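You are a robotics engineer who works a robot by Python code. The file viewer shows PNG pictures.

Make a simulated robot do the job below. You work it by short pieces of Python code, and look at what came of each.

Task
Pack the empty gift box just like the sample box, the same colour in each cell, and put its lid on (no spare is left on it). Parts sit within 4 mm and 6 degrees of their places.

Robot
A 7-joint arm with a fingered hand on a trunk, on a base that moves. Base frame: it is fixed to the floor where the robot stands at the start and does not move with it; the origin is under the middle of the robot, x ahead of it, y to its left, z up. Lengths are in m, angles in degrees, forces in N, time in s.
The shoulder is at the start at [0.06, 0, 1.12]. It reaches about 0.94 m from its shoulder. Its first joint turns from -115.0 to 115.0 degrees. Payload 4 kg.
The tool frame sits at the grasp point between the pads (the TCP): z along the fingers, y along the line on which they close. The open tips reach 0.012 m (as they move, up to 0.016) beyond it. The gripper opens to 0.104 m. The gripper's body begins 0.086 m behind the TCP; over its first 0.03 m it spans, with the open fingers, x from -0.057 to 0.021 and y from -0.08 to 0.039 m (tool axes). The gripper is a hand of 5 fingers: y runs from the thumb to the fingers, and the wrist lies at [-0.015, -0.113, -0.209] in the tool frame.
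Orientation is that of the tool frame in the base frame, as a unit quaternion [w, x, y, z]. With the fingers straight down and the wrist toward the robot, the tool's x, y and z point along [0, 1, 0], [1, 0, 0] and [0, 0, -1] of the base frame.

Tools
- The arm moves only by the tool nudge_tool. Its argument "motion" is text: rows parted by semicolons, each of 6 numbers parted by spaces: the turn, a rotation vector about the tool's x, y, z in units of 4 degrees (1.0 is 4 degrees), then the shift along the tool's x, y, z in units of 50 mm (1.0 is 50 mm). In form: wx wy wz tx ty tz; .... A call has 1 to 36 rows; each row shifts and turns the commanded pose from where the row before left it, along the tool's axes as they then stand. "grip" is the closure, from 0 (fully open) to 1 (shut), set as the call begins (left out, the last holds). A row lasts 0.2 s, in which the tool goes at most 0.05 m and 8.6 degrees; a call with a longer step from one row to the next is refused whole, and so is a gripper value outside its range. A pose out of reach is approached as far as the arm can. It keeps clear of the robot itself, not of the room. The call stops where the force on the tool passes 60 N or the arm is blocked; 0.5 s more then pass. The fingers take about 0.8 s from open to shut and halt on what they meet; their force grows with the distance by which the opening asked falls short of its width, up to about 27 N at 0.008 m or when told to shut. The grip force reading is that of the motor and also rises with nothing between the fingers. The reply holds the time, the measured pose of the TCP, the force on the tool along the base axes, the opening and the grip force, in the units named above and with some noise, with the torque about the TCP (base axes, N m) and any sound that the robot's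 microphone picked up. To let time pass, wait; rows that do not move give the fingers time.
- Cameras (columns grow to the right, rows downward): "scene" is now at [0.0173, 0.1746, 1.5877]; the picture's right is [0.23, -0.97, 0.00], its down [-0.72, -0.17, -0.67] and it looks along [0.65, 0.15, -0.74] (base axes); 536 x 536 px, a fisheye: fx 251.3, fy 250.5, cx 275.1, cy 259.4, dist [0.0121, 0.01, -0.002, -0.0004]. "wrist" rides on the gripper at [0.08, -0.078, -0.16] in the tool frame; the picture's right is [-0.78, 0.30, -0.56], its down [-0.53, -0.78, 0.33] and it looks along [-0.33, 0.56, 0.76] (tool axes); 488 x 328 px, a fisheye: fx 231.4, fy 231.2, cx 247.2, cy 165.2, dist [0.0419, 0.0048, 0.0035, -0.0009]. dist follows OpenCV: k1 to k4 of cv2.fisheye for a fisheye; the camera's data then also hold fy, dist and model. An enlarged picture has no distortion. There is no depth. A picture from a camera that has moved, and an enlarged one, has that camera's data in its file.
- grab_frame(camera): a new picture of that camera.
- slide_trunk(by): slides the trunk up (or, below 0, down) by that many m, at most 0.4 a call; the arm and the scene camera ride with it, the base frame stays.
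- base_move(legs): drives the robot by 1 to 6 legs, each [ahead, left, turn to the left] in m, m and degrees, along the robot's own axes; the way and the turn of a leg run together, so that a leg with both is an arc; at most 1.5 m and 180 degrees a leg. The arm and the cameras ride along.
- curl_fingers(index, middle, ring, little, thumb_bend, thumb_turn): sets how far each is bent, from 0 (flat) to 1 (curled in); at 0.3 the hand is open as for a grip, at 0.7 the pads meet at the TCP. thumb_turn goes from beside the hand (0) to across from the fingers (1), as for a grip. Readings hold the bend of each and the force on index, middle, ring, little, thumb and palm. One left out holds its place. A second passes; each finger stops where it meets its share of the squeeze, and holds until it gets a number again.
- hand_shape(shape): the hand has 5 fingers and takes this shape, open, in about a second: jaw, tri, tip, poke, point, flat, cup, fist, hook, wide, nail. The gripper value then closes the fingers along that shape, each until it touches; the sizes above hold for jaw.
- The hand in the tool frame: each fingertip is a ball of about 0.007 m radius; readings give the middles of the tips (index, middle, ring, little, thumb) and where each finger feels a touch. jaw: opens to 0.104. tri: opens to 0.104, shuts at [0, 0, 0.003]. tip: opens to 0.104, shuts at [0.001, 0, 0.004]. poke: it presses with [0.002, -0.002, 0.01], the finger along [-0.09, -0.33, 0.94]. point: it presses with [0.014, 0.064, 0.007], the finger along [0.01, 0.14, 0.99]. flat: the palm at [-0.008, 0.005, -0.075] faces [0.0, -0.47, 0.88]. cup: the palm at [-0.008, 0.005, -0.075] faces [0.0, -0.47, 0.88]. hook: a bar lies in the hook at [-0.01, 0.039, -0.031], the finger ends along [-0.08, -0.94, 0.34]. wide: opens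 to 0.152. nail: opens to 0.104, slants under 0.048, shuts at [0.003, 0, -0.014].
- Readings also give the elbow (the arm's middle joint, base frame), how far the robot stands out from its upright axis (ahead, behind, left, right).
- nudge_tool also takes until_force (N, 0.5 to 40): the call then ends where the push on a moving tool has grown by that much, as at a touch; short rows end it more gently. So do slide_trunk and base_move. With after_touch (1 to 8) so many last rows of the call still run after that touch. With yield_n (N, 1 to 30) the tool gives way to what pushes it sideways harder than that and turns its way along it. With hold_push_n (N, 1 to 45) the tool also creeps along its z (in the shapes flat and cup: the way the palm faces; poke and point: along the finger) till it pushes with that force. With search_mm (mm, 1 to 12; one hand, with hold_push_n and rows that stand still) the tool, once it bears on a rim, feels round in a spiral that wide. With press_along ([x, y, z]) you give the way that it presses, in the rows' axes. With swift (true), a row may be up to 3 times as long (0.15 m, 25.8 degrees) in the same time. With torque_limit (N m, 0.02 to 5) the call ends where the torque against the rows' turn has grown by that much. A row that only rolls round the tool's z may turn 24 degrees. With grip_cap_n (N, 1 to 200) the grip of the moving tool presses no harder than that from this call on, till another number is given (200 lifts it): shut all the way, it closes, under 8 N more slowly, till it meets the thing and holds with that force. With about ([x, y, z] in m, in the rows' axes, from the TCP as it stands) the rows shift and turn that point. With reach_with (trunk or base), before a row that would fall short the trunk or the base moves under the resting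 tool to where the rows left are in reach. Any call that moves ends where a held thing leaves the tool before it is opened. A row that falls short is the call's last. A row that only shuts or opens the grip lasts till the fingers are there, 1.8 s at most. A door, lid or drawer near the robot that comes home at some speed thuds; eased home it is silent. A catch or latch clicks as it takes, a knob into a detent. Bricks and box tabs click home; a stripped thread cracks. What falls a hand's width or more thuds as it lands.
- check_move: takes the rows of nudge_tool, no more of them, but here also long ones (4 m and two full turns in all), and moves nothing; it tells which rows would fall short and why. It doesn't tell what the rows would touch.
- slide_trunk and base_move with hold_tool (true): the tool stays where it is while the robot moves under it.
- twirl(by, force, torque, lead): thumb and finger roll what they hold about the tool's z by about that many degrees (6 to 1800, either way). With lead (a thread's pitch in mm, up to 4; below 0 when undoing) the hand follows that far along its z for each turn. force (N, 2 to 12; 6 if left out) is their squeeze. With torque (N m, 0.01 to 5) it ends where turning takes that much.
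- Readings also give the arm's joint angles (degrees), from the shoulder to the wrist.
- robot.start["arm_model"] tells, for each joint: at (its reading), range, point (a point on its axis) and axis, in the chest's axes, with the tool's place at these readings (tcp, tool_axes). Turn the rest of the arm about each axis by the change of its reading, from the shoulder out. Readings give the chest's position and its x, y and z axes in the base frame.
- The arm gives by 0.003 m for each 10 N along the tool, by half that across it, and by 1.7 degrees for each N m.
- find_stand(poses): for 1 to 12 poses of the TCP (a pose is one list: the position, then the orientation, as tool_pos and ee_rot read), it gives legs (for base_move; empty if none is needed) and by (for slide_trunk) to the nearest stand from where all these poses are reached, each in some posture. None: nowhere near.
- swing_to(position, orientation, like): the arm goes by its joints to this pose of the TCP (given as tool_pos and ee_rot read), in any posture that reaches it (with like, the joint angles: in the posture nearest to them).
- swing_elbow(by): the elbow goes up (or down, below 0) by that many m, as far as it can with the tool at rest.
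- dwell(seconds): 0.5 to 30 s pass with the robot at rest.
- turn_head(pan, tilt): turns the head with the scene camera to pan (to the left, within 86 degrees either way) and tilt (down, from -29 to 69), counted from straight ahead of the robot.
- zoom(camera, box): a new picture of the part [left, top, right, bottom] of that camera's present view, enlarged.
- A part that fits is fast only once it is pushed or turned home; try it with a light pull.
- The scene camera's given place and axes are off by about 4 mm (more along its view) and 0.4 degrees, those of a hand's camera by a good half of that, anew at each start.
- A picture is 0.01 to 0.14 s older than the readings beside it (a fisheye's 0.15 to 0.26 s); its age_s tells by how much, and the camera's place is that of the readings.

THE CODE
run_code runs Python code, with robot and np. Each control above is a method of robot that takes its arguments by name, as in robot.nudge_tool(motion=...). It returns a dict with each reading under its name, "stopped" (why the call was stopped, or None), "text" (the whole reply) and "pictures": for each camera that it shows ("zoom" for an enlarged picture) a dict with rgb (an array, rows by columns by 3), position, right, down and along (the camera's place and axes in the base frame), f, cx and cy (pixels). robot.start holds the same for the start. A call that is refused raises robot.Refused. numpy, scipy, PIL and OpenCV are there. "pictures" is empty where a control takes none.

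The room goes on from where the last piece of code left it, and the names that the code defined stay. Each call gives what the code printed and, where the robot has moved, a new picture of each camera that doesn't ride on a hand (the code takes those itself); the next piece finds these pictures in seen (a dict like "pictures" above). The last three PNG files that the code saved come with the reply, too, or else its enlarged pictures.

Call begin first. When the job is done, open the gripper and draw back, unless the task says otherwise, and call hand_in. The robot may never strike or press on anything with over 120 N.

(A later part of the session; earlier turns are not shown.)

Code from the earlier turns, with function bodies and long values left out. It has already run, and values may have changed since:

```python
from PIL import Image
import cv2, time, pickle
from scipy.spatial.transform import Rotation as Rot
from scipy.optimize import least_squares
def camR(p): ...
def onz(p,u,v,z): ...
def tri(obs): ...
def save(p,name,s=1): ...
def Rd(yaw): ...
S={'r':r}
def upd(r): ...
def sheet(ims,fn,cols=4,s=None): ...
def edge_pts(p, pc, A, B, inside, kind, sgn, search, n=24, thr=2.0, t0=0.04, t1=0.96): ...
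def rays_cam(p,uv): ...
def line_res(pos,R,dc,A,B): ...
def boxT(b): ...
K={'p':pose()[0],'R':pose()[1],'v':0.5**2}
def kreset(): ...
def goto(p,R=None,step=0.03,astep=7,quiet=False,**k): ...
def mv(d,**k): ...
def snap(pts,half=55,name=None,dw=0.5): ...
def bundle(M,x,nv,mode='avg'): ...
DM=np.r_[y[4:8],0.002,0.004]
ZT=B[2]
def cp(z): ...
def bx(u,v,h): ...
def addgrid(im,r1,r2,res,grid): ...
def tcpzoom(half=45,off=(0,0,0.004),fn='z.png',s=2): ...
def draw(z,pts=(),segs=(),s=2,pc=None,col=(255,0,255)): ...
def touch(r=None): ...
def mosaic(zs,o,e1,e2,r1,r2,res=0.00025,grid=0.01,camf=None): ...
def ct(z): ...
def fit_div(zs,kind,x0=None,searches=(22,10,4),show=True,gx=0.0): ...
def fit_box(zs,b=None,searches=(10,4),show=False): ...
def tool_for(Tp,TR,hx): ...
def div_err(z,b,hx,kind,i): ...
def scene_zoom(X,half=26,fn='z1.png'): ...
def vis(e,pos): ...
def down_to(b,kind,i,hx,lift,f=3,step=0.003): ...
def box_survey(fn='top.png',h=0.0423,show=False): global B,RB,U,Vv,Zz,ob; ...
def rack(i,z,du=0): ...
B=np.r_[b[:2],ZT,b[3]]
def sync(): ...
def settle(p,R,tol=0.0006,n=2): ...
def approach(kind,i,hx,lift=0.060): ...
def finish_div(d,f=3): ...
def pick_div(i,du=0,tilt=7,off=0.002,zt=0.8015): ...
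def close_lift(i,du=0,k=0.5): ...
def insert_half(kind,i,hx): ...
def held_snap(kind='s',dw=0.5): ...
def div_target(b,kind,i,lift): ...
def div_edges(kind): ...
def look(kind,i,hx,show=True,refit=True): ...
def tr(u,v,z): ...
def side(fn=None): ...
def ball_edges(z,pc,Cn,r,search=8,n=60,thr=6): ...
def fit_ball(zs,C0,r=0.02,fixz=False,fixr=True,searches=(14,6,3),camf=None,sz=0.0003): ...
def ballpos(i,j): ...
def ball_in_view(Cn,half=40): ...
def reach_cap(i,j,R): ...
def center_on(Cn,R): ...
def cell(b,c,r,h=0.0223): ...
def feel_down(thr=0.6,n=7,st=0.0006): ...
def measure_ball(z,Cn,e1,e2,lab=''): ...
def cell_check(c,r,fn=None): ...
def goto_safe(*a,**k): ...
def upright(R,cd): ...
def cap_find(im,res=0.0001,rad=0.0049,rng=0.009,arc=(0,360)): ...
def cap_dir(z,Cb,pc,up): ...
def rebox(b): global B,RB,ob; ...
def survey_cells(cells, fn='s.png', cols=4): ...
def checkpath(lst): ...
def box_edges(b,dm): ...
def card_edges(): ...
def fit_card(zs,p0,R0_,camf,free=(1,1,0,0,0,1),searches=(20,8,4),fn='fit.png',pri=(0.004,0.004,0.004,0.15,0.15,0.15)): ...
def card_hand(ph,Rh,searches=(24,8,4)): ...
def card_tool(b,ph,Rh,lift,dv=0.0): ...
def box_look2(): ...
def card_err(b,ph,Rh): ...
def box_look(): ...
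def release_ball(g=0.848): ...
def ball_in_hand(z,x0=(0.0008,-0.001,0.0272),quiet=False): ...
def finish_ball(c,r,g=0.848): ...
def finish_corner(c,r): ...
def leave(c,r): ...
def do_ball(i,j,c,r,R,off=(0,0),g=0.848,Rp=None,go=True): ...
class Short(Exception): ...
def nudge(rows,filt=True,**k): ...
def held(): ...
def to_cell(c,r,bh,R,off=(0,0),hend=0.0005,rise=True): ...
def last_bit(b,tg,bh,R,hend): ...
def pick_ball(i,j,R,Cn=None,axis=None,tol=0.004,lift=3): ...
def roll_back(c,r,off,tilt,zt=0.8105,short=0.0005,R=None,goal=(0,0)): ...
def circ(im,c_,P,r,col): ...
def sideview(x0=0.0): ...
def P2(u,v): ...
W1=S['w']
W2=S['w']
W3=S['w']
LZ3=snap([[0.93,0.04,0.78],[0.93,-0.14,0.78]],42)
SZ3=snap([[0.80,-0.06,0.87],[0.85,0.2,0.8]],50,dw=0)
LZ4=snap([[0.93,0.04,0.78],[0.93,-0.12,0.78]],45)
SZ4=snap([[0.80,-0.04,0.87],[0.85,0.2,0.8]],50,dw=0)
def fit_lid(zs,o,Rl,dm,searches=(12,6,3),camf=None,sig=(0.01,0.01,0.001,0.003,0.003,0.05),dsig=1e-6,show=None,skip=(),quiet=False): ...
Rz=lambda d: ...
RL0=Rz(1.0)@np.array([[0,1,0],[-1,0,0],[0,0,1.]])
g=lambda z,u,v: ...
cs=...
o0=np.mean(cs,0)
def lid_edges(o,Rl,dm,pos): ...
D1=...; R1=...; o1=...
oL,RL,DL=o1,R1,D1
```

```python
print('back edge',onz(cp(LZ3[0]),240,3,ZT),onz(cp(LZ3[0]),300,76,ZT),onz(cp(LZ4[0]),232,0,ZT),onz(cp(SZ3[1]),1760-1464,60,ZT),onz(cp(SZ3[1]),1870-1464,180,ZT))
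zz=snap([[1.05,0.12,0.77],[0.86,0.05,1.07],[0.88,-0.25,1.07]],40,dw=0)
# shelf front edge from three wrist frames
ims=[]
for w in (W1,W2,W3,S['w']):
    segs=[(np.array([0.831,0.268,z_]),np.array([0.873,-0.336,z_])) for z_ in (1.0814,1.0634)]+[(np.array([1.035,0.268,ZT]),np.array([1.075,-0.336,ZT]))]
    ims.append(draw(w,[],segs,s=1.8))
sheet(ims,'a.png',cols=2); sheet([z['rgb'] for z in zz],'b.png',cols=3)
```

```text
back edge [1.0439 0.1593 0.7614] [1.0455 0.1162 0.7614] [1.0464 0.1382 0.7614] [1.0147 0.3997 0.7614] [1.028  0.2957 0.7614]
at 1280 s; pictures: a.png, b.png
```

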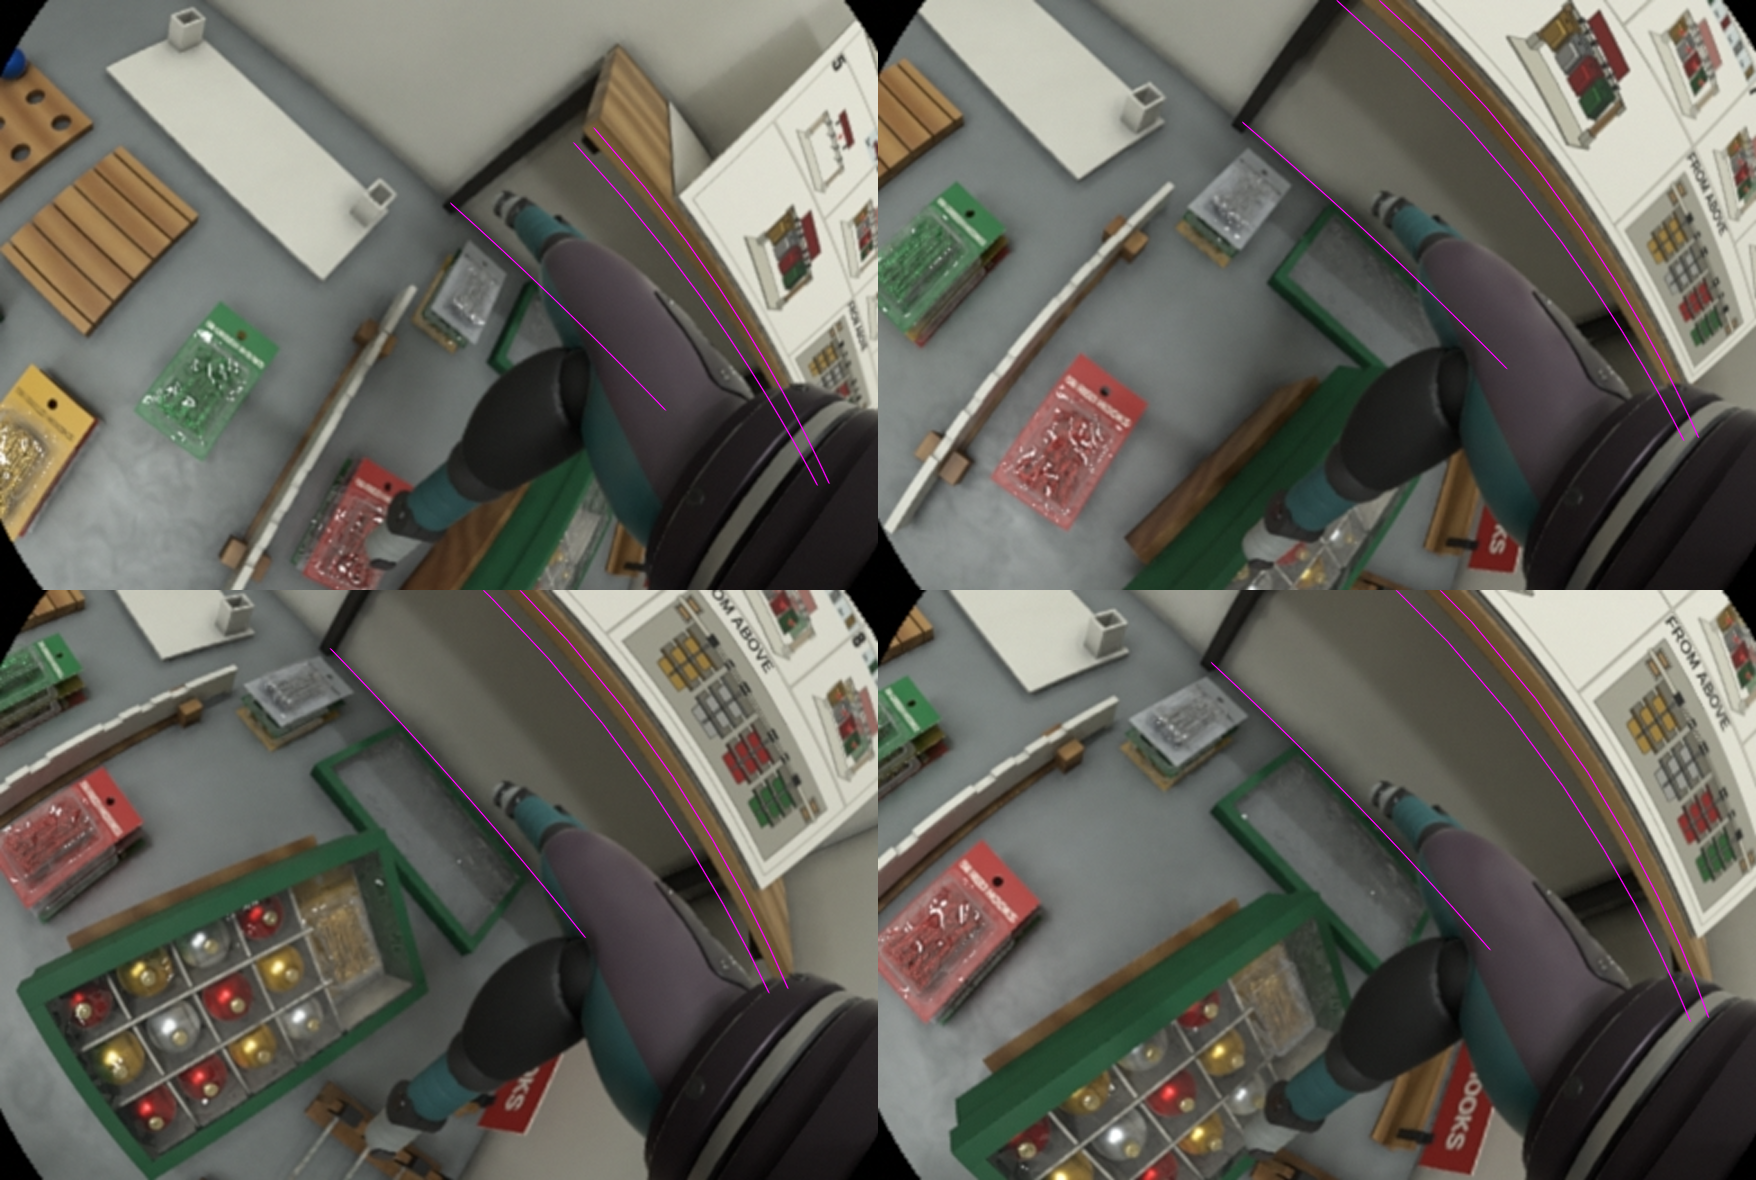

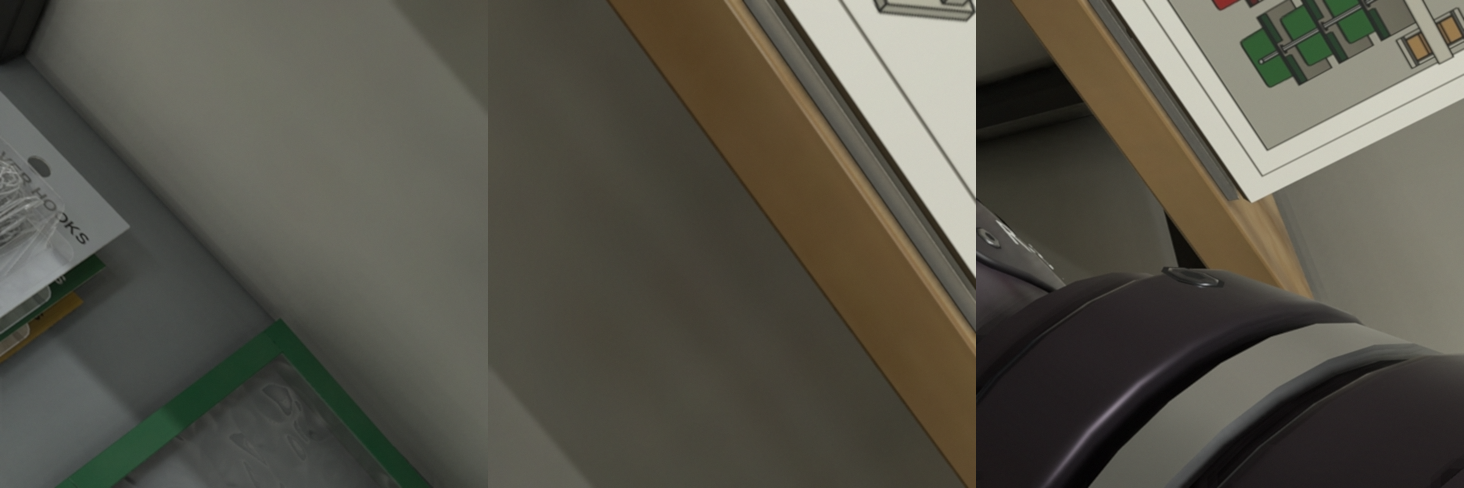

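```python
Rx=lambda d:Rot.from_euler('x',d,degrees=True).as_matrix()
DL=np.array([0.2855,0.159,0.023,0.012,0.002]); oL=np.array([0.943,-0.047,ZT]); RL=Rz(0.5)@RL0@np.eye(3); RL=Rz(0.5)@np.array([[0,1,0],[-1,0,0],[0,0,1.]])
TG=4.3
RLT=Rx(-TG)@np.array([[-1,0,0],[0,1,0],[0,0,-1.]])      # lid axes in tool frame
NE=np.array([-0.005,-0.071,-0.0075]); oLT=NE+RLT@np.array([0,DL[1]/2,-DL[2]])
def tool_for(o,Rl,oT=None,RT=None):
    oT=oLT if oT is None else oT; RT=RLT if RT is None else RT
    R=Rl@RT.T; return o-R@oT,R
def lidpose(dx,dy,dz,tilt=0,yaw=0):
    ne=oL+RL@np.array([0,-DL[1]/2,DL[2]])+[dx,dy,dz]; Rl=Rz(yaw)@RL@Rx(tilt); return ne+Rl@np.array([0,DL[1]/2,-DL[2]]),Rl
RT_=Rz(3.8)
def obox(c,h,R=RT_): return (np.array(c,float),np.array(h,float),R)
Rs=Rz(3.8)@Rx(29)
OBS={'shelf':obox([0.853+0.11,-0.034,1.08],[0.11,0.31,0.011]),'poster':obox([0.86+0.11,-0.02,1.25],[0.11,0.22,0.17]),
 'bracket':obox([0.94,0.262,1.06],[0.10,0.012,0.012]),'leg':obox([1.028,0.262,0.9],[0.013,0.013,0.17]),'wall':obox([1.057+0.1,-0.043,1.0],[0.1,1.2,1]),
 'sample':(np.array([0.796,-0.024,0.894])+Rs@np.array([-0.143,-0.08,-0.03]),np.array([0.145,0.082,0.031]),Rs),'stand':obox([0.64,-0.03,0.79],[0.14,0.06,0.03]),
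 'silver':obox([0.893,0.178,0.795],[0.067,0.042,0.036]),'rail':obox([0.66,0.225,0.79],[0.18,0.015,0.027]),'socket':obox([0.89,0.335,0.79],[0.02,0.02,0.036]),'red':obox([0.62,0.13,0.795],[0.07,0.045,0.036]),'sign':obox([0.85,-0.30,0.83],[0.11,0.03,0.08])}
SPH=[((-0.015,-0.113,-0.209),0.045),((-0.015,-0.071,-0.153),0.042),((0.09,-0.09,-0.175),0.035)]+[((x,y,z),0.022) for x in(-0.04,-0.015,0.005) for y,z in((-0.04,-0.125),(-0.005,-0.10),(0.025,-0.078))]+[((x,y,z),0.011) for x in(-0.05,-0.03,-0.01,0.012) for y,z in((0.065,-0.048),(0.085,-0.033))]+[((-0.011,0.1056,-0.0187),0.007),((0.012,0.0974,-0.025),0.007),((-0.033,0.0977,-0.024),0.007),((0.002,-0.079,-0.008),0.008),((0.002,-0.068,-0.027),0.011),((0.002,-0.045,-0.065),0.018)]
SC=np.array([s[0] for s in SPH]); SRad=np.array([s[1] for s in SPH])
LP=np.array([[u,v,w] for u in np.linspace(-1,1,29) for v in np.linspace(-1,1,17) for w in(0,1) if abs(u)==1 or abs(v)==1 or w==1])*[DL[0]/2,DL[1]/2,DL[2]]
def clear(p,R,lid=True,sh=None):
    sh=np.array(S['r']['chest position'])+[0.06,0,0] if sh is None else sh
    C=p+SC@R.T; r=SRad.copy(); wv=C[0]; d=wv-sh; L=np.linalg.norm(d); up=np.array([0,0,1.])-d*d[2]/L**2; up/=np.linalg.norm(up)
    el=sh+d/2+up*np.sqrt(max(0.35**2-L*L/4,0)); C=np.r_[C,np.linspace(wv,el,10)]; r=np.r_[r,[0.045]*10]
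    j6=np.degrees(np.arccos((wv-el)@(R@[0,0.6,0.8])/np.linalg.norm(wv-el)))
    if lid: C=np.r_[C,p+(oLT+LP@RLT.T)@R.T]; r=np.r_[r,np.zeros(len(LP))]
    out={}
    for k,(c,h,Rb) in OBS.items():
        q=np.abs((C-c)@Rb)-h; dd=np.linalg.norm(np.maximum(q,0),axis=1)+np.minimum(q.max(1),0)-r; out[k]=dd.min()
    return out,L,j6
def report(way,lid=True,sh=None,n=5):
    for a,b in zip(way[:-1],way[1:]):
        best={}; Lm=0; j=999
        for t in np.linspace(0,1,n+1):
            o,L,j6=clear(*tool_for(*lidpose(*((1-t)*np.array(a)+t*np.array(b)))),lid,sh); Lm=max(Lm,L); j=min(j,j6)
            for k in o: best[k]=min(best.get(k,9),o[k])
        print(b,'reach %.2f j6 %.0f'%(Lm,j),[(k,int(v*1000)) for k,v in sorted(best.items(),key=lambda t:t[1])[:4]])
SH=np.array([0.2,0.05,0.86])
print('left way'); WL=[(0,0,0,0,0),(0,0,0.012,0,0),(-0.02,0,0.025,0,1),(-0.025,0,0.06,12,3),(-0.025,0,0.10,20,3),(-0.04,0.22,0.10,20,3),(-0.2,0.28,0.115,15,3),(-0.35,0.4,0.13,0,3),(-0.494,0.715,0.11,0,3)]; report(WL,sh=SH)
print('front way'); WF=[(0,0,0,0,0),(-0.02,0,0.025,0,1),(-0.025,0,0.06,12,3),(-0.025,0,0.12,30,3),(-0.05,0,0.15,32,3),(-0.10,0,0.175,32,3),(-0.25,0,0.19,20,3)]; report(WF,sh=SH)
print('in'); WI=[(-0.23,0.0,0.19,5,0),(-0.12,0,0.175,25,0),(-0.05,0,0.15,28,0),(-0.025,0,0.11,25,0),(-0.02,0,0.06,10,0),(-0.01,0,0.03,0,0),(0,0,0.02,0,0),(0,0,0,0,0)]; report(WI,False,sh=SH)
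```

```text
left way
(0, 0, 0.012, 0, 0) reach 0.66 j6 49 [('wall', 9), ('shelf', 25), ('poster', 38), ('silver', 38)]
(-0.02, 0, 0.025, 0, 1) reach 0.66 j6 49 [('wall', 9), ('shelf', 21), ('sample', 28), ('poster', 35)]
(-0.025, 0, 0.06, 12, 3) reach 0.64 j6 35 [('shelf', 21), ('sample', 22), ('wall', 29), ('poster', 35)]
(-0.025, 0, 0.1, 20, 3) reach 0.61 j6 29 [('sample', 22), ('shelf', 28), ('silver', 36), ('wall', 37)]
(-0.04, 0.22, 0.1, 20, 3) reach 0.59 j6 24 [('sample', 23), ('shelf', 28), ('silver', 31), ('leg', 38)]
(-0.2, 0.28, 0.115, 15, 3) reach 0.58 j6 25 [('shelf', 28), ('silver', 31), ('leg', 39), ('poster', 41)]
(-0.35, 0.4, 0.13, 0, 3) reach 0.48 j6 30 [('red', 46), ('rail', 60), ('stand', 80), ('silver', 86)]
(-0.494, 0.715, 0.11, 0, 3) reach 0.67 j6 54 [('red', 72), ('rail', 74), ('silver', 154), ('socket', 191)]
front way
(-0.02, 0, 0.025, 0, 1) reach 0.66 j6 49 [('wall', 9), ('shelf', 21), ('sample', 28), ('poster', 35)]
(-0.025, 0, 0.06, 12, 3) reach 0.64 j6 35 [('shelf', 21), ('sample', 22), ('wall', 29), ('poster', 35)]
(-0.025, 0, 0.12, 30, 3) reach 0.61 j6 20 [('sample', 22), ('shelf', 30), ('silver', 36), ('wall', 37)]
(-0.05, 0, 0.15, 32, 3) reach 0.57 j6 20 [('shelf', 5), ('poster', 16), ('sample', 24), ('wall', 56)]
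(-0.1, 0, 0.175, 32, 3) reach 0.55 j6 20 [('shelf', -2), ('poster', 10), ('sample', 29), ('sign', 81)]
(-0.25, 0, 0.19, 20, 3) reach 0.52 j6 22 [('shelf', 0), ('poster', 10), ('sample', 44), ('sign', 89)]
in
(-0.12, 0, 0.175, 25, 0) reach 0.52 j6 26 [('shelf', 12), ('poster', 23), ('sample', 54), ('stand', 129)]
(-0.05, 0, 0.15, 28, 0) reach 0.56 j6 22 [('shelf', 1), ('poster', 14), ('sample', 32), ('wall', 79)]
(-0.025, 0, 0.11, 25, 0) reach 0.58 j6 22 [('shelf', 6), ('poster', 20), ('sample', 21), ('wall', 50)]
(-0.02, 0, 0.06, 10, 0) reach 0.62 j6 22 [('sample', 24), ('shelf', 31), ('wall', 32), ('poster', 44)]
(-0.01, 0, 0.03, 0, 0) reach 0.66 j6 38 [('shelf', 12), ('wall', 19), ('poster', 25), ('sample', 28)]
(0, 0, 0.02, 0, 0) reach 0.66 j6 52 [('wall', 9), ('shelf', 12), ('poster', 25), ('sample', 38)]
(0, 0, 0, 0, 0) reach 0.66 j6 49 [('wall', 9), ('shelf', 18), ('poster', 30), ('sample', 46)]
at 1280 s; pictures: none, as the robot has not moved
```

```python
p1,R1=tool_for(*lidpose(-0.33,0.33,0.17,0,3)); goto([0.62,0.15,0.99],Rd(8),quiet=True); goto(p1,R1); 
r=robot.slide_trunk(by=-0.11,hold_tool=True); upd(r); kreset(); print(r['stopped'],r['joint angles'],r['chest position'],r['elbow'])
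def over_box(b,h,oT=None,RT=None):
    o_,Rb=boxT(b); return tool_for(o_+Rb@np.array([0,0,DM[2]+h]),Rb,oT,RT)
p2,R2=over_box(B,0.05); checkpath([(p2,R2),over_box(B,-0.021)])
for t in np.linspace(0,1,5)[1:]:
    goto(p1+(p2-p1)*t,R2,quiet=True); print(S['r']['joint angles'],S['r']['chest position'])
snap([]); save(S['w'],'a.png',2)
```

```text
t1284 p [0.6031 0.292  0.9411] yaw 3.5 z [-0.072 -0.009 -0.997] F [0.0, 0.8, 0.0] T [0.02, -0.02, 0.04] w 0.1615 gf 0.1 ff [0.0, 0.1, 0.0, 0.1, 0.0, 0.0] stop None
None [-45.1, 5.3, -9.9, 93.5, -19.9, 54.4, 39.9] [0.1401, 0.0502, 0.8643] [0.2223, 0.074, 1.2138]
7 every row is in reach
fingertips at the last pose, as now bent (base frame): [[0.537, 0.691, 0.826], [0.547, 0.668, 0.819], [0.541, 0.646, 0.825], [0.521, 0.624, 0.838], [0.361, 0.671, 0.823]]
[-53.4, 11.2, -4.6, 89.3, -25.7, 58.2, 55.4] [0.1401, 0.0505, 0.8642]
[-62.1, 20.6, -1.5, 80.1, -30.3, 63.6, 67.6] [0.1405, 0.0503, 0.8644]
[-69.8, 33.2, 0.2, 64.2, -31.6, 71.3, 74.2] [0.1404, 0.0507, 0.8644]
[-76.1, 49.9, 0.5, 38.7, -31.7, 82.2, 75.1] [0.1405, 0.0514, 0.8637]
at 1292 s; pictures: scene, a.png
```

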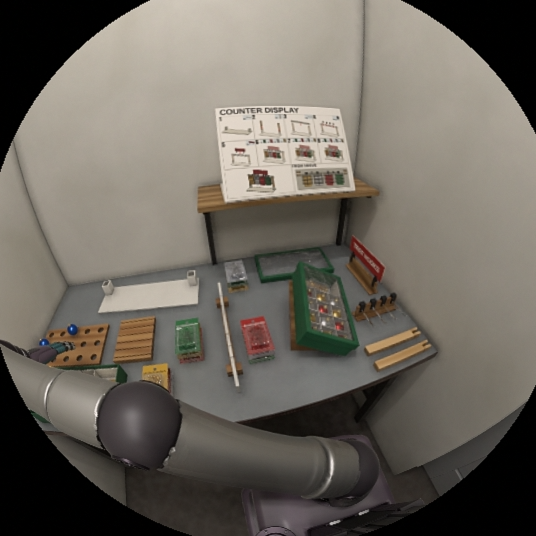

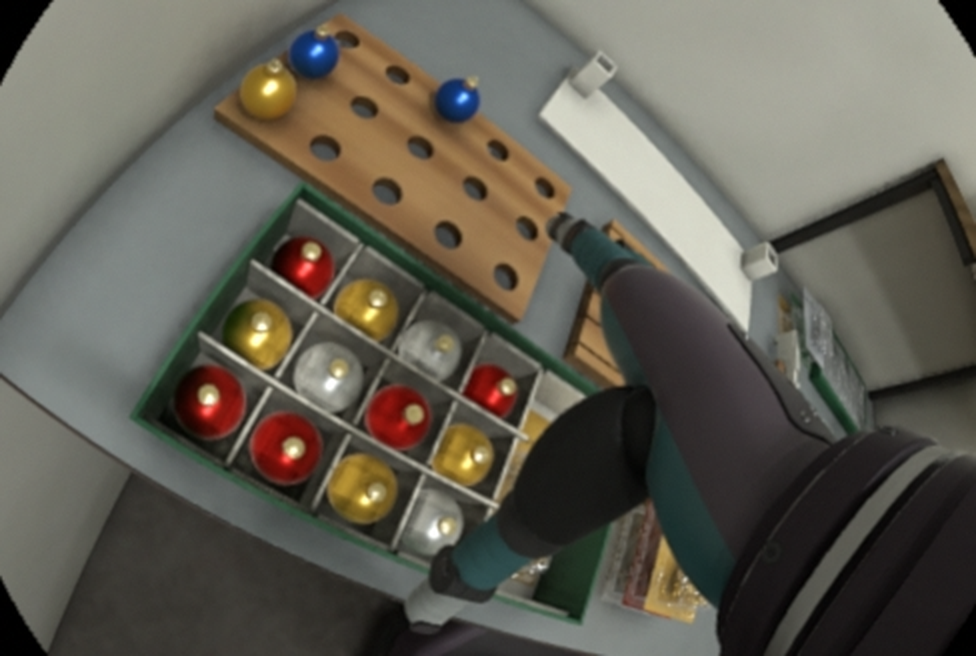

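```python
pts=[bx(-0.11,-0.05,0.05),bx(-0.11,0.06,0.05),bx(-0.02,-0.06,0.05),bx(0.0,0.06,0.05),bx(0.125,-0.06,0.05)]
o=snap(pts,62); Bn=fit_box(o,searches=(25,12,4),show=True); print(Bn,B)
def lgo(w,**k): 
    r=goto(*tool_for(*lidpose(*w)),**k); c,L,j6=clear(K['p'],K['R'],lid=S.get('haslid',False)); print('   j',r['joint angles'],'el',r['elbow'],'chest',r['chest position'][2],[(k_,int(v*1000)) for k_,v in sorted(c.items(),key=lambda t:t[1])[:3]]); return r
lgo((-0.35,0.4,0.13,0,3)); lgo((-0.2,0.28,0.115,15,3))
```

```text
box d [ 1.17 -0.74 -0.15] yaw 3.36 med 0.1 n 207 ['ol-1', 'ol1', 'os-1', 'os1']
[0.4499 0.6674 0.7612 0.0586] [0.4487 0.6682 0.7614 0.057 ]
t1296 p [0.5815 0.3626 0.9021] yaw 3.5 z [-0.08  -0.004 -0.997] F [0.0, 0.0, -0.1] T [-0.02, -0.02, 0.02] w 0.1615 gf 0.1 ff [0.1, 0.1, 0.1, 0.0, 0.1, 0.0] stop None
   j [-49.7, 11.5, -5.1, 93.1, -25.2, 53.0, 53.2] el [0.2425, 0.1042, 1.2053] chest 0.8643 [('rail', 123), ('red', 158), ('socket', 191)]
t1298 p [0.7349 0.2401 0.9045] yaw 3.3 z [ 0.186  0.011 -0.983] F [-0.1, -0.1, -0.3] T [-0.01, 0.0, 0.0] w 0.1615 gf 0.0 ff [0.1, 0.0, 0.1, 0.0, 0.0, 0.0] stop None
   j [-33.1, 14.7, -11.9, 94.3, -25.2, 27.8, 37.5] el [0.2725, 0.0974, 1.2046] chest 0.8643 [('rail', 73), ('red', 82), ('bracket', 87)]
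at 1298 s; pictures: scene
```

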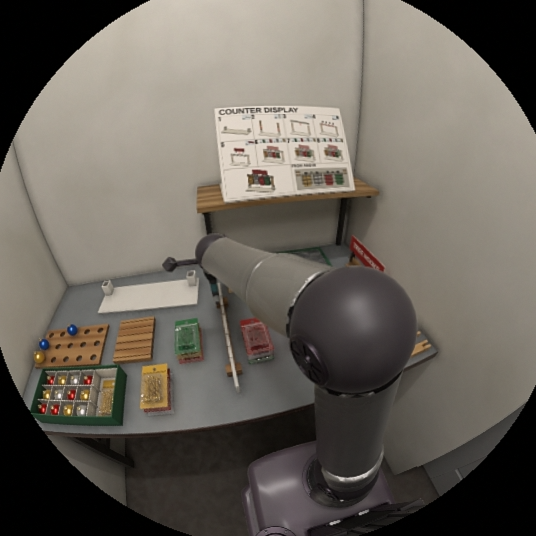

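```python
rebox(Bn)
lgo((-0.10,0.22,0.10,20,3)); lgo((-0.05,0.20,0.095,20,3),until_force=5)
snap([]); a=S['w']; z=scene_zoom([0.8,0.15,1.02],60,'b.png')
save(a,'a.png',2)
```

```text
t1299 p [0.8332 0.1799 0.8969] yaw 3.4 z [ 0.267  0.015 -0.964] F [-0.2, 0.6, 0.5] T [0.05, 0.01, 0.01] w 0.1615 gf 0.0 ff [0.1, 0.0, 0.1, 0.0, 0.1, 0.0] stop None
   j [-16.8, 25.1, -5.7, 83.8, -15.5, 19.7, 21.7] el [0.3417, 0.0897, 1.1826] chest 0.8638 [('shelf', 63), ('rail', 68), ('bracket', 68)]
t1302 p [0.8824 0.163  0.8906] yaw 3.4 z [ 0.267  0.015 -0.964] F [0.1, 0.2, 0.4] T [0.01, -0.02, 0.02] w 0.1615 gf 0.0 ff [0.0, 0.0, 0.0, 0.0, 0.0, 0.1] stop None
   j [-10.1, 32.3, -1.0, 73.9, -12.2, 21.8, 15.5] el [0.3833, 0.08, 1.1603] chest 0.8638 [('shelf', 40), ('silver', 43), ('poster', 53)]
at 1302 s; pictures: scene, b.png, a.png
```

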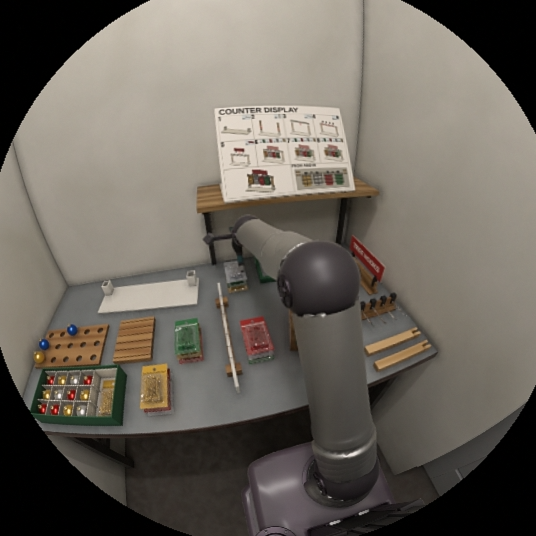

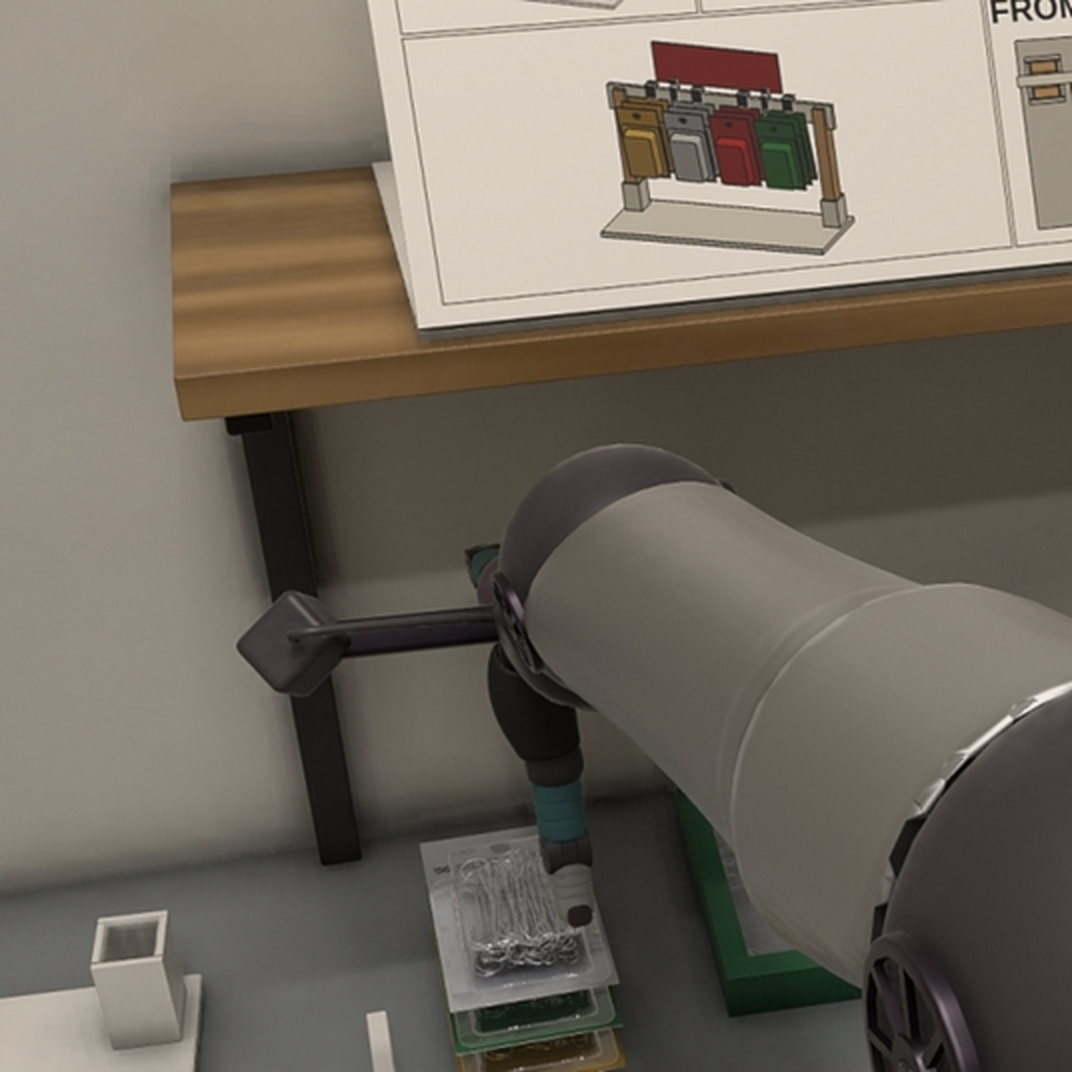

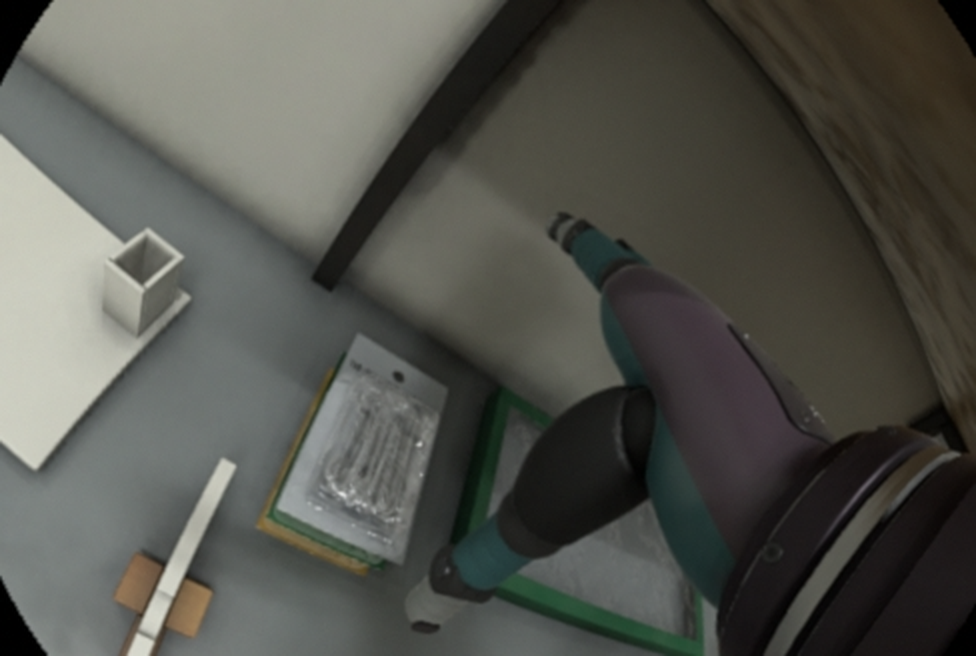

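```python
for w in [(-0.025,0.10,0.095,20,3),(-0.022,0,0.095,20,3),(-0.022,0,0.06,12,2),(-0.015,0,0.025,0,0)]:
    r=lgo(w,until_force=4)
    if r['stopped']: break
def lid_snap(o,Rl,half=62):
    f=lambda *x:o+Rl@np.array(x)
    return snap([f(-0.115,-0.055,0.02),f(-0.11,0.06,0.02),f(-0.035,-0.07,0.02),f(-0.01,0.07,0.02),f(0.115,-0.06,0.02)],half)
zs=lid_snap(oL,RL)
o1,R1,D1=fit_lid(zs,oL,RL,DL,dsig=0.002,sig=(0.01,0.01,1e-6,1e-5,1e-5,0.05),searches=(20,10,4),show='a.png'); print(o1,np.degrees(np.arctan2(R1[1,1],R1[0,1])))
save(S['w'],'b.png',2)
```

```text
t1307 p [0.9082 0.0599 0.8927] yaw 3.4 z [ 0.267  0.015 -0.964] F [-0.6, 0.5, -0.2] T [0.0, 0.02, -0.01] w 0.1615 gf 0.0 ff [0.0, 0.1, 0.1, 0.0, 0.0, 0.1] stop None
   j [8.4, 36.0, 11.3, 68.5, -5.4, 23.3, -1.7] el [0.403, 0.0187, 1.1461] chest 0.8638 [('shelf', 26), ('wall', 37), ('poster', 40)]
t1312 p [ 0.9115 -0.0398  0.8907] yaw 3.3 z [ 0.27   0.018 -0.963] F [-0.2, -0.2, 0.0] T [-0.02, 0.01, -0.02] w 0.1615 gf 0.0 ff [0.1, 0.0, 0.1, 0.0, 0.0, 0.0] stop None
   j [23.8, 39.4, 21.3, 64.7, -0.2, 26.2, -16.5] el [0.401, -0.0408, 1.1342] chest 0.8629 [('sample', 26), ('shelf', 29), ('wall', 41)]
t1314 p [ 0.9127 -0.0394  0.8468] yaw 2.5 z [ 0.135  0.006 -0.991] F [0.7, -0.1, -0.1] T [0.0, -0.03, 0.02] w 0.1615 gf 0.1 ff [0.0, 0.0, 0.1, 0.1, 0.0, 0.1] stop None
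   j [19.6, 44.3, 16.7, 59.6, -2.6, 33.1, -12.9] el [0.4307, -0.0326, 1.1151] chest 0.8629 [('sample', 26), ('wall', 34), ('shelf', 41)]
t1317 p [ 0.9189 -0.0417  0.7949] yaw 0.6 z [-0.068 -0.    -0.998] F [0.1, -0.3, -0.5] T [0.02, -0.05, -0.03] w 0.1615 gf 0.0 ff [0.0, 0.0, 0.1, 0.0, 0.0, 0.0] stop None
   j [14.8, 54.3, 12.1, 45.4, -5.2, 48.1, -8.6] el [0.4764, -0.0223, 1.0661] chest 0.8629 [('shelf', 19), ('wall', 24), ('poster', 33)]
lid d [ 1.92 -0.49 -0.  ] rot [ 0.   -0.   -0.01] dm [286.28 155.64  22.33  10.9    3.69] med 0.12 n 376 ['bl-1', 'tl1', 'ts-1', 'wl-1', 'wl1', 'ws-1', 'ws1']
[ 0.9449 -0.0475  0.7614] 0.49134176625879145
at 1318 s; pictures: scene, b.png
```

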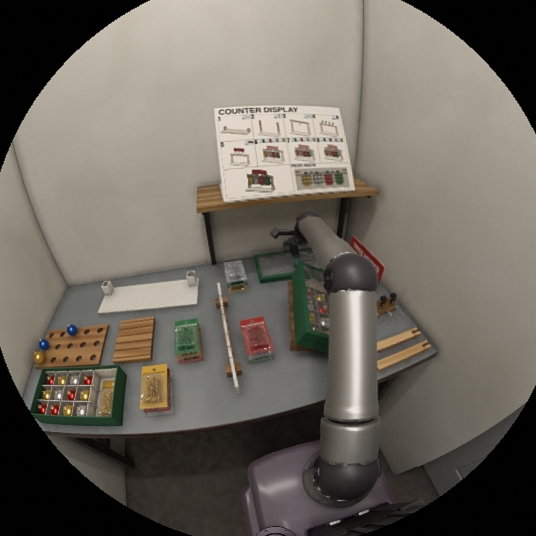

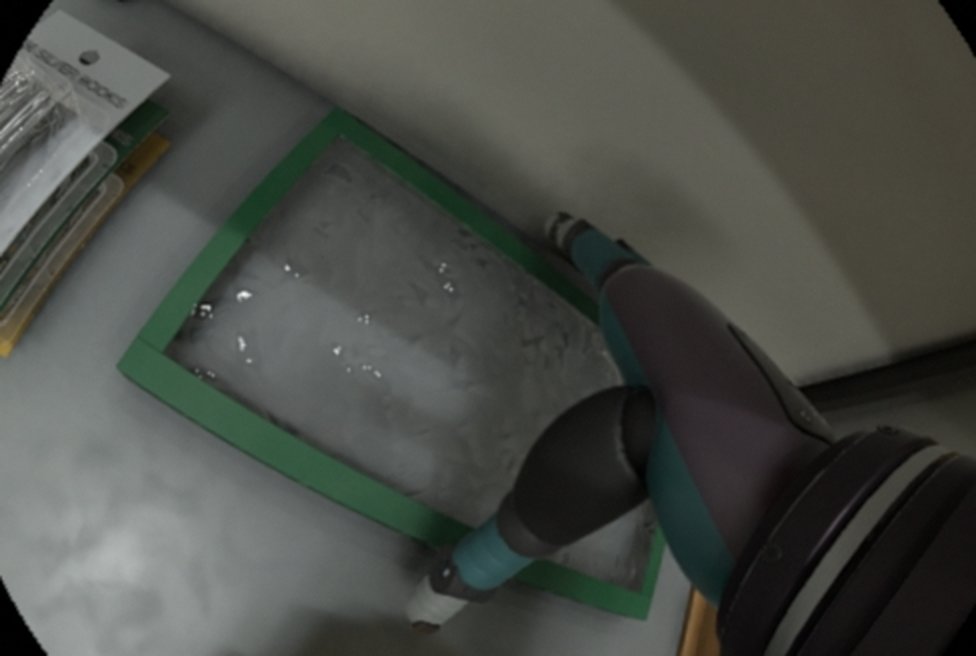

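```python
ims=[]
for z in zs:
    pc=cp(z); ims.append(draw(z,[],[(e[0],e[1]) for e in lid_edges(o1,R1,D1,pc['position']).values()],s=1.3,pc=pc))
sheet(ims,'c.png',cols=3); print(R1.T@(cp(zs[0])['position']-o1))
m=mosaic(zs,oL+[0,0,0.023],RL[:,0],RL[:,1],(-0.16,0.16),(-0.095,0.095),0.0002,0.01); Image.fromarray(m).save('d.png')
```

```text
[-0.0899 -0.0908  0.2007]
at 1318 s; pictures: c.png, d.png
```

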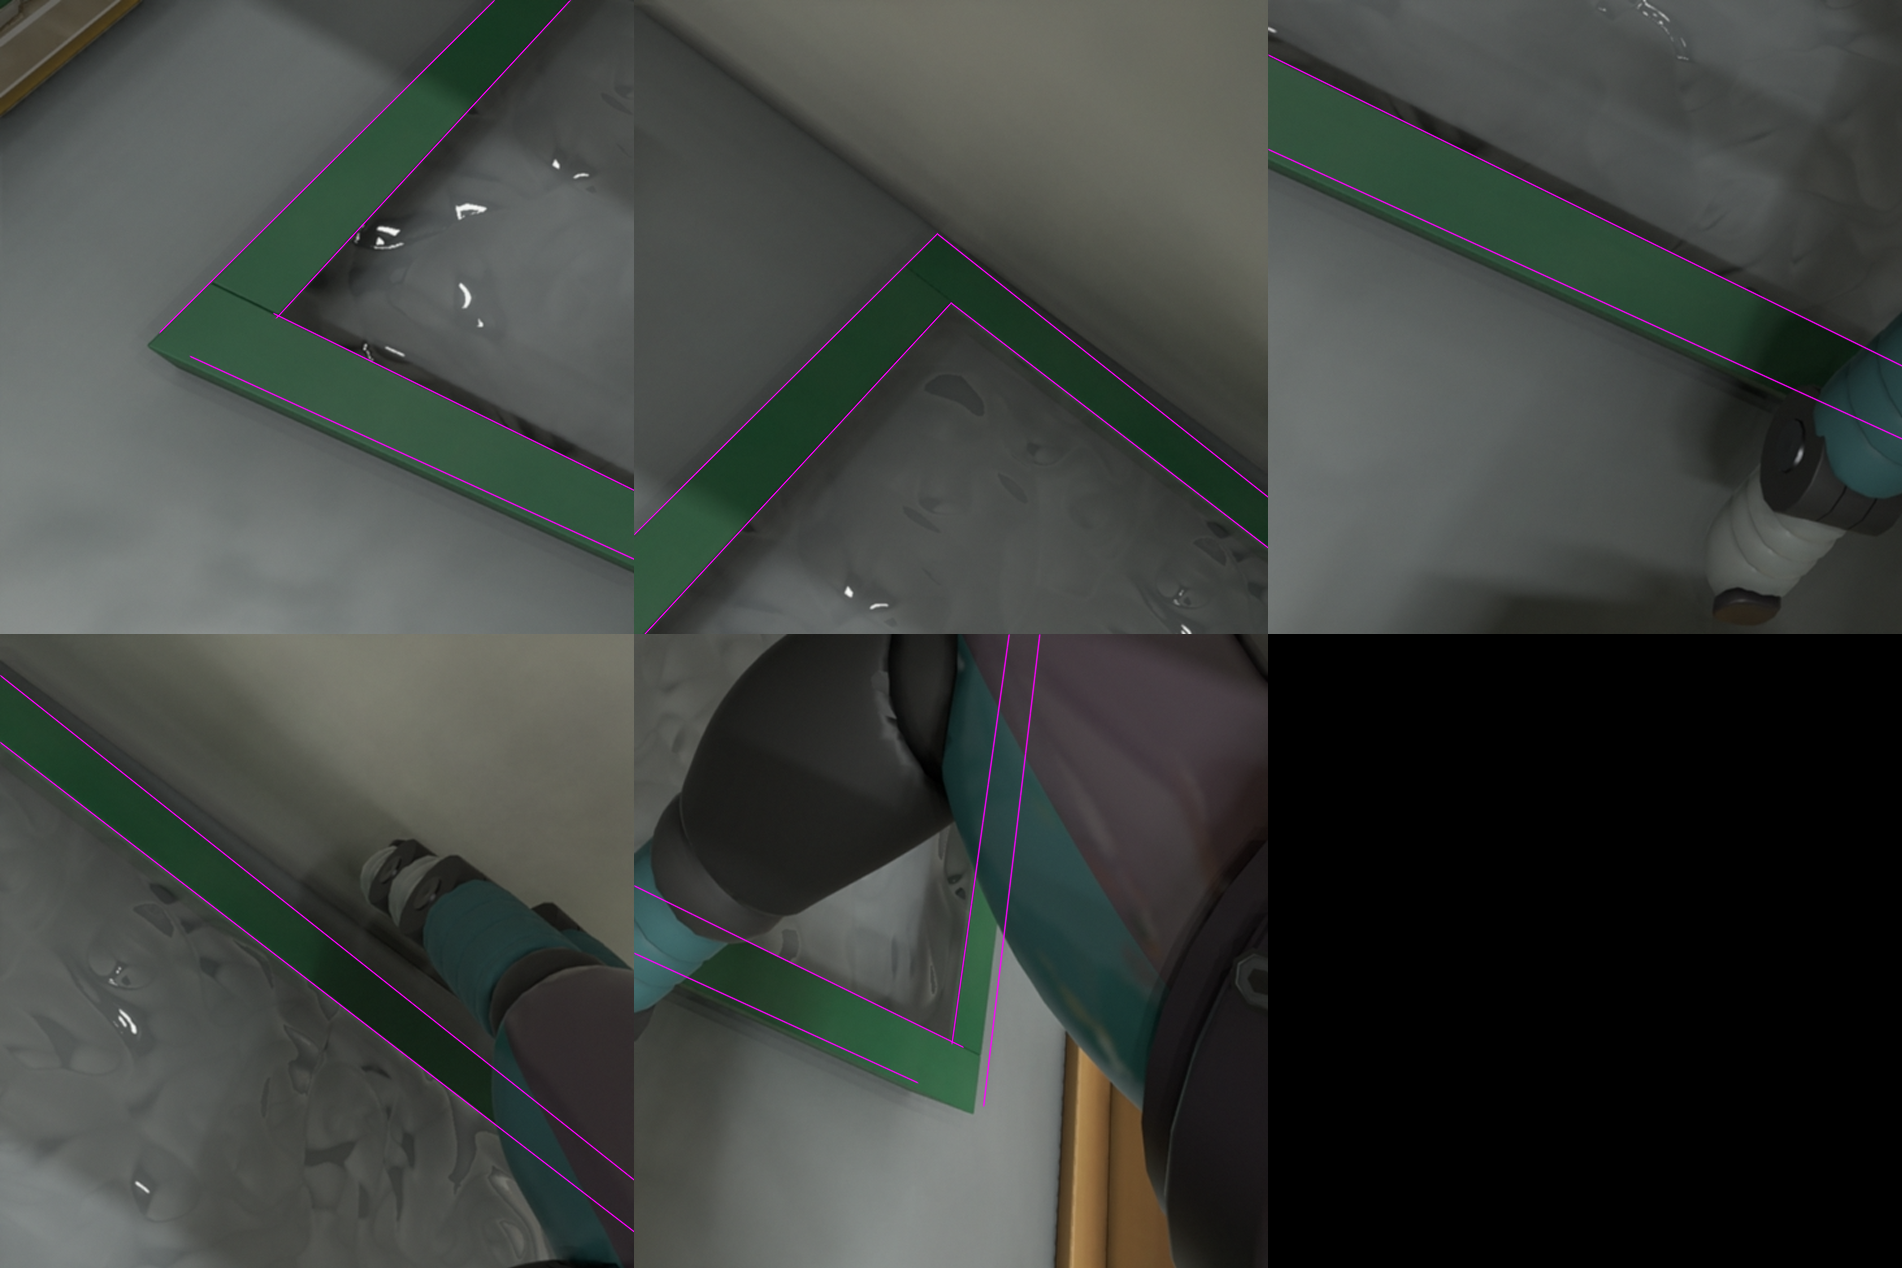

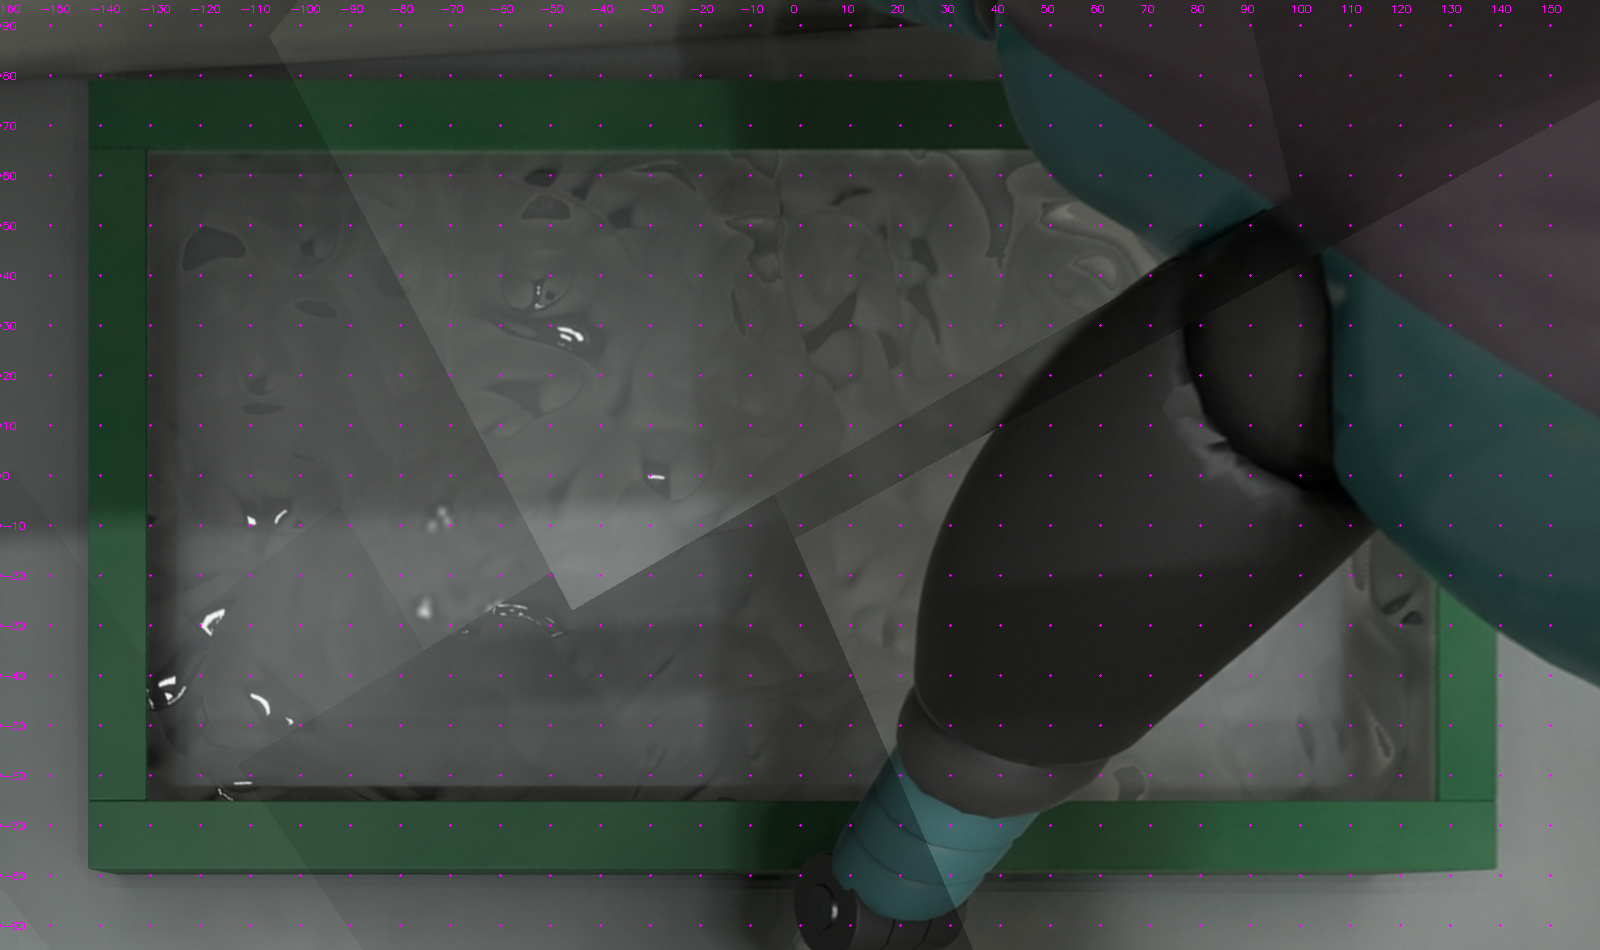

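```python
def lid_edges(o,Rl,dm,pos):
    L,Wd,H,bl,bs=dm; f=lambda *x:o+Rl@np.array(x); E={}; c=Rl.T@(pos-o)
    for s in(1,-1):
        for nm,ax,half,oth,bo in(('l',1,Wd/2,L/2,bl),('s',0,L/2,Wd/2,bs)):
            def seg(d,h,m=0):
                a=[0,0,h];b=[0,0,h]; a[ax]=b[ax]=s*d; a[1-ax]=-(oth-m); b[1-ax]=oth-m; return f(*a),f(*b)
            out=s*c[ax]-half; n=s*Rl[:,ax]
            E['t%s%d'%(nm,s)]=(*seg(half,H),-n,'green' if out<0.04 else 'lum',1)
            if out>0.04: E['b%s%d'%(nm,s)]=(*seg(half,0),Rl[:,2],'red',-1)
            E['w%s%d'%(nm,s)]=(*seg(half-bo,H if out>-bo else H-0.0003,0.013),n,'green',1)
    return E
D0=np.array([0.2852,0.1593,0.021,0.0138,0.0118]); fl=(0.01,0.01,1e-6,1e-5,1e-5,0.05)
for q in (LZ3,LZ4):
    a=fit_lid(q,oL,RL,D0,dsig=0.003,sig=fl,searches=(8,5,3))
o1,R1,D1=fit_lid(zs,oL+[0.001,0.0005,0],RL,D0,dsig=np.array([0.002,0.002,1e-6,0.002,0.002]),sig=fl,searches=(10,6,3)); print(o1)
o1,R1,D1=fit_lid(zs,oL+[0.001,0.0005,0],RL,D0,dsig=np.array([1e-6,0.002,1e-6,0.002,0.002]),sig=(0.01,0.01,0.01,0.02,0.02,0.05),searches=(10,6,3)); print(o1)
```

```text
lid d [-0.16  0.77 -0.  ] rot [ 0.    0.   -0.04] dm [284.93 159.59  21.48  13.9   11.78] med 0.07 n 510 ['bl-1', 'tl-1', 'tl1', 'ts-1', 'ts1', 'wl-1', 'wl1', 'ws-1', 'ws1']
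lid d [ 1.02 -0.49  0.  ] rot [-0.   -0.    0.03] dm [286.04 160.32  21.49  13.96  11.82] med 0.07 n 439 ['bl-1', 'tl-1', 'tl1', 'ts-1', 'ts1', 'wl-1', 'wl1', 'ws-1', 'ws1']
lid d [ 0.1   0.08 -0.  ] rot [ 0.   -0.   -0.01] dm [284.9  159.82  21.    13.99  11.76] med 0.14 n 448 ['tl-1', 'tl1', 'ts-1', 'ts1', 'wl-1', 'wl1', 'ws-1', 'ws1']
[ 0.9441 -0.0464  0.7614]
lid d [ 0.14 -0.04 -0.12] rot [ 0.01 -0.08 -0.01] dm [285.2  159.8   21.    13.99  11.77] med 0.13 n 448 ['tl-1', 'tl1', 'ts-1', 'ts1', 'wl-1', 'wl1', 'ws-1', 'ws1']
[ 0.9441 -0.0465  0.7612]
at 1318 s; pictures: none, as the robot has not moved
```

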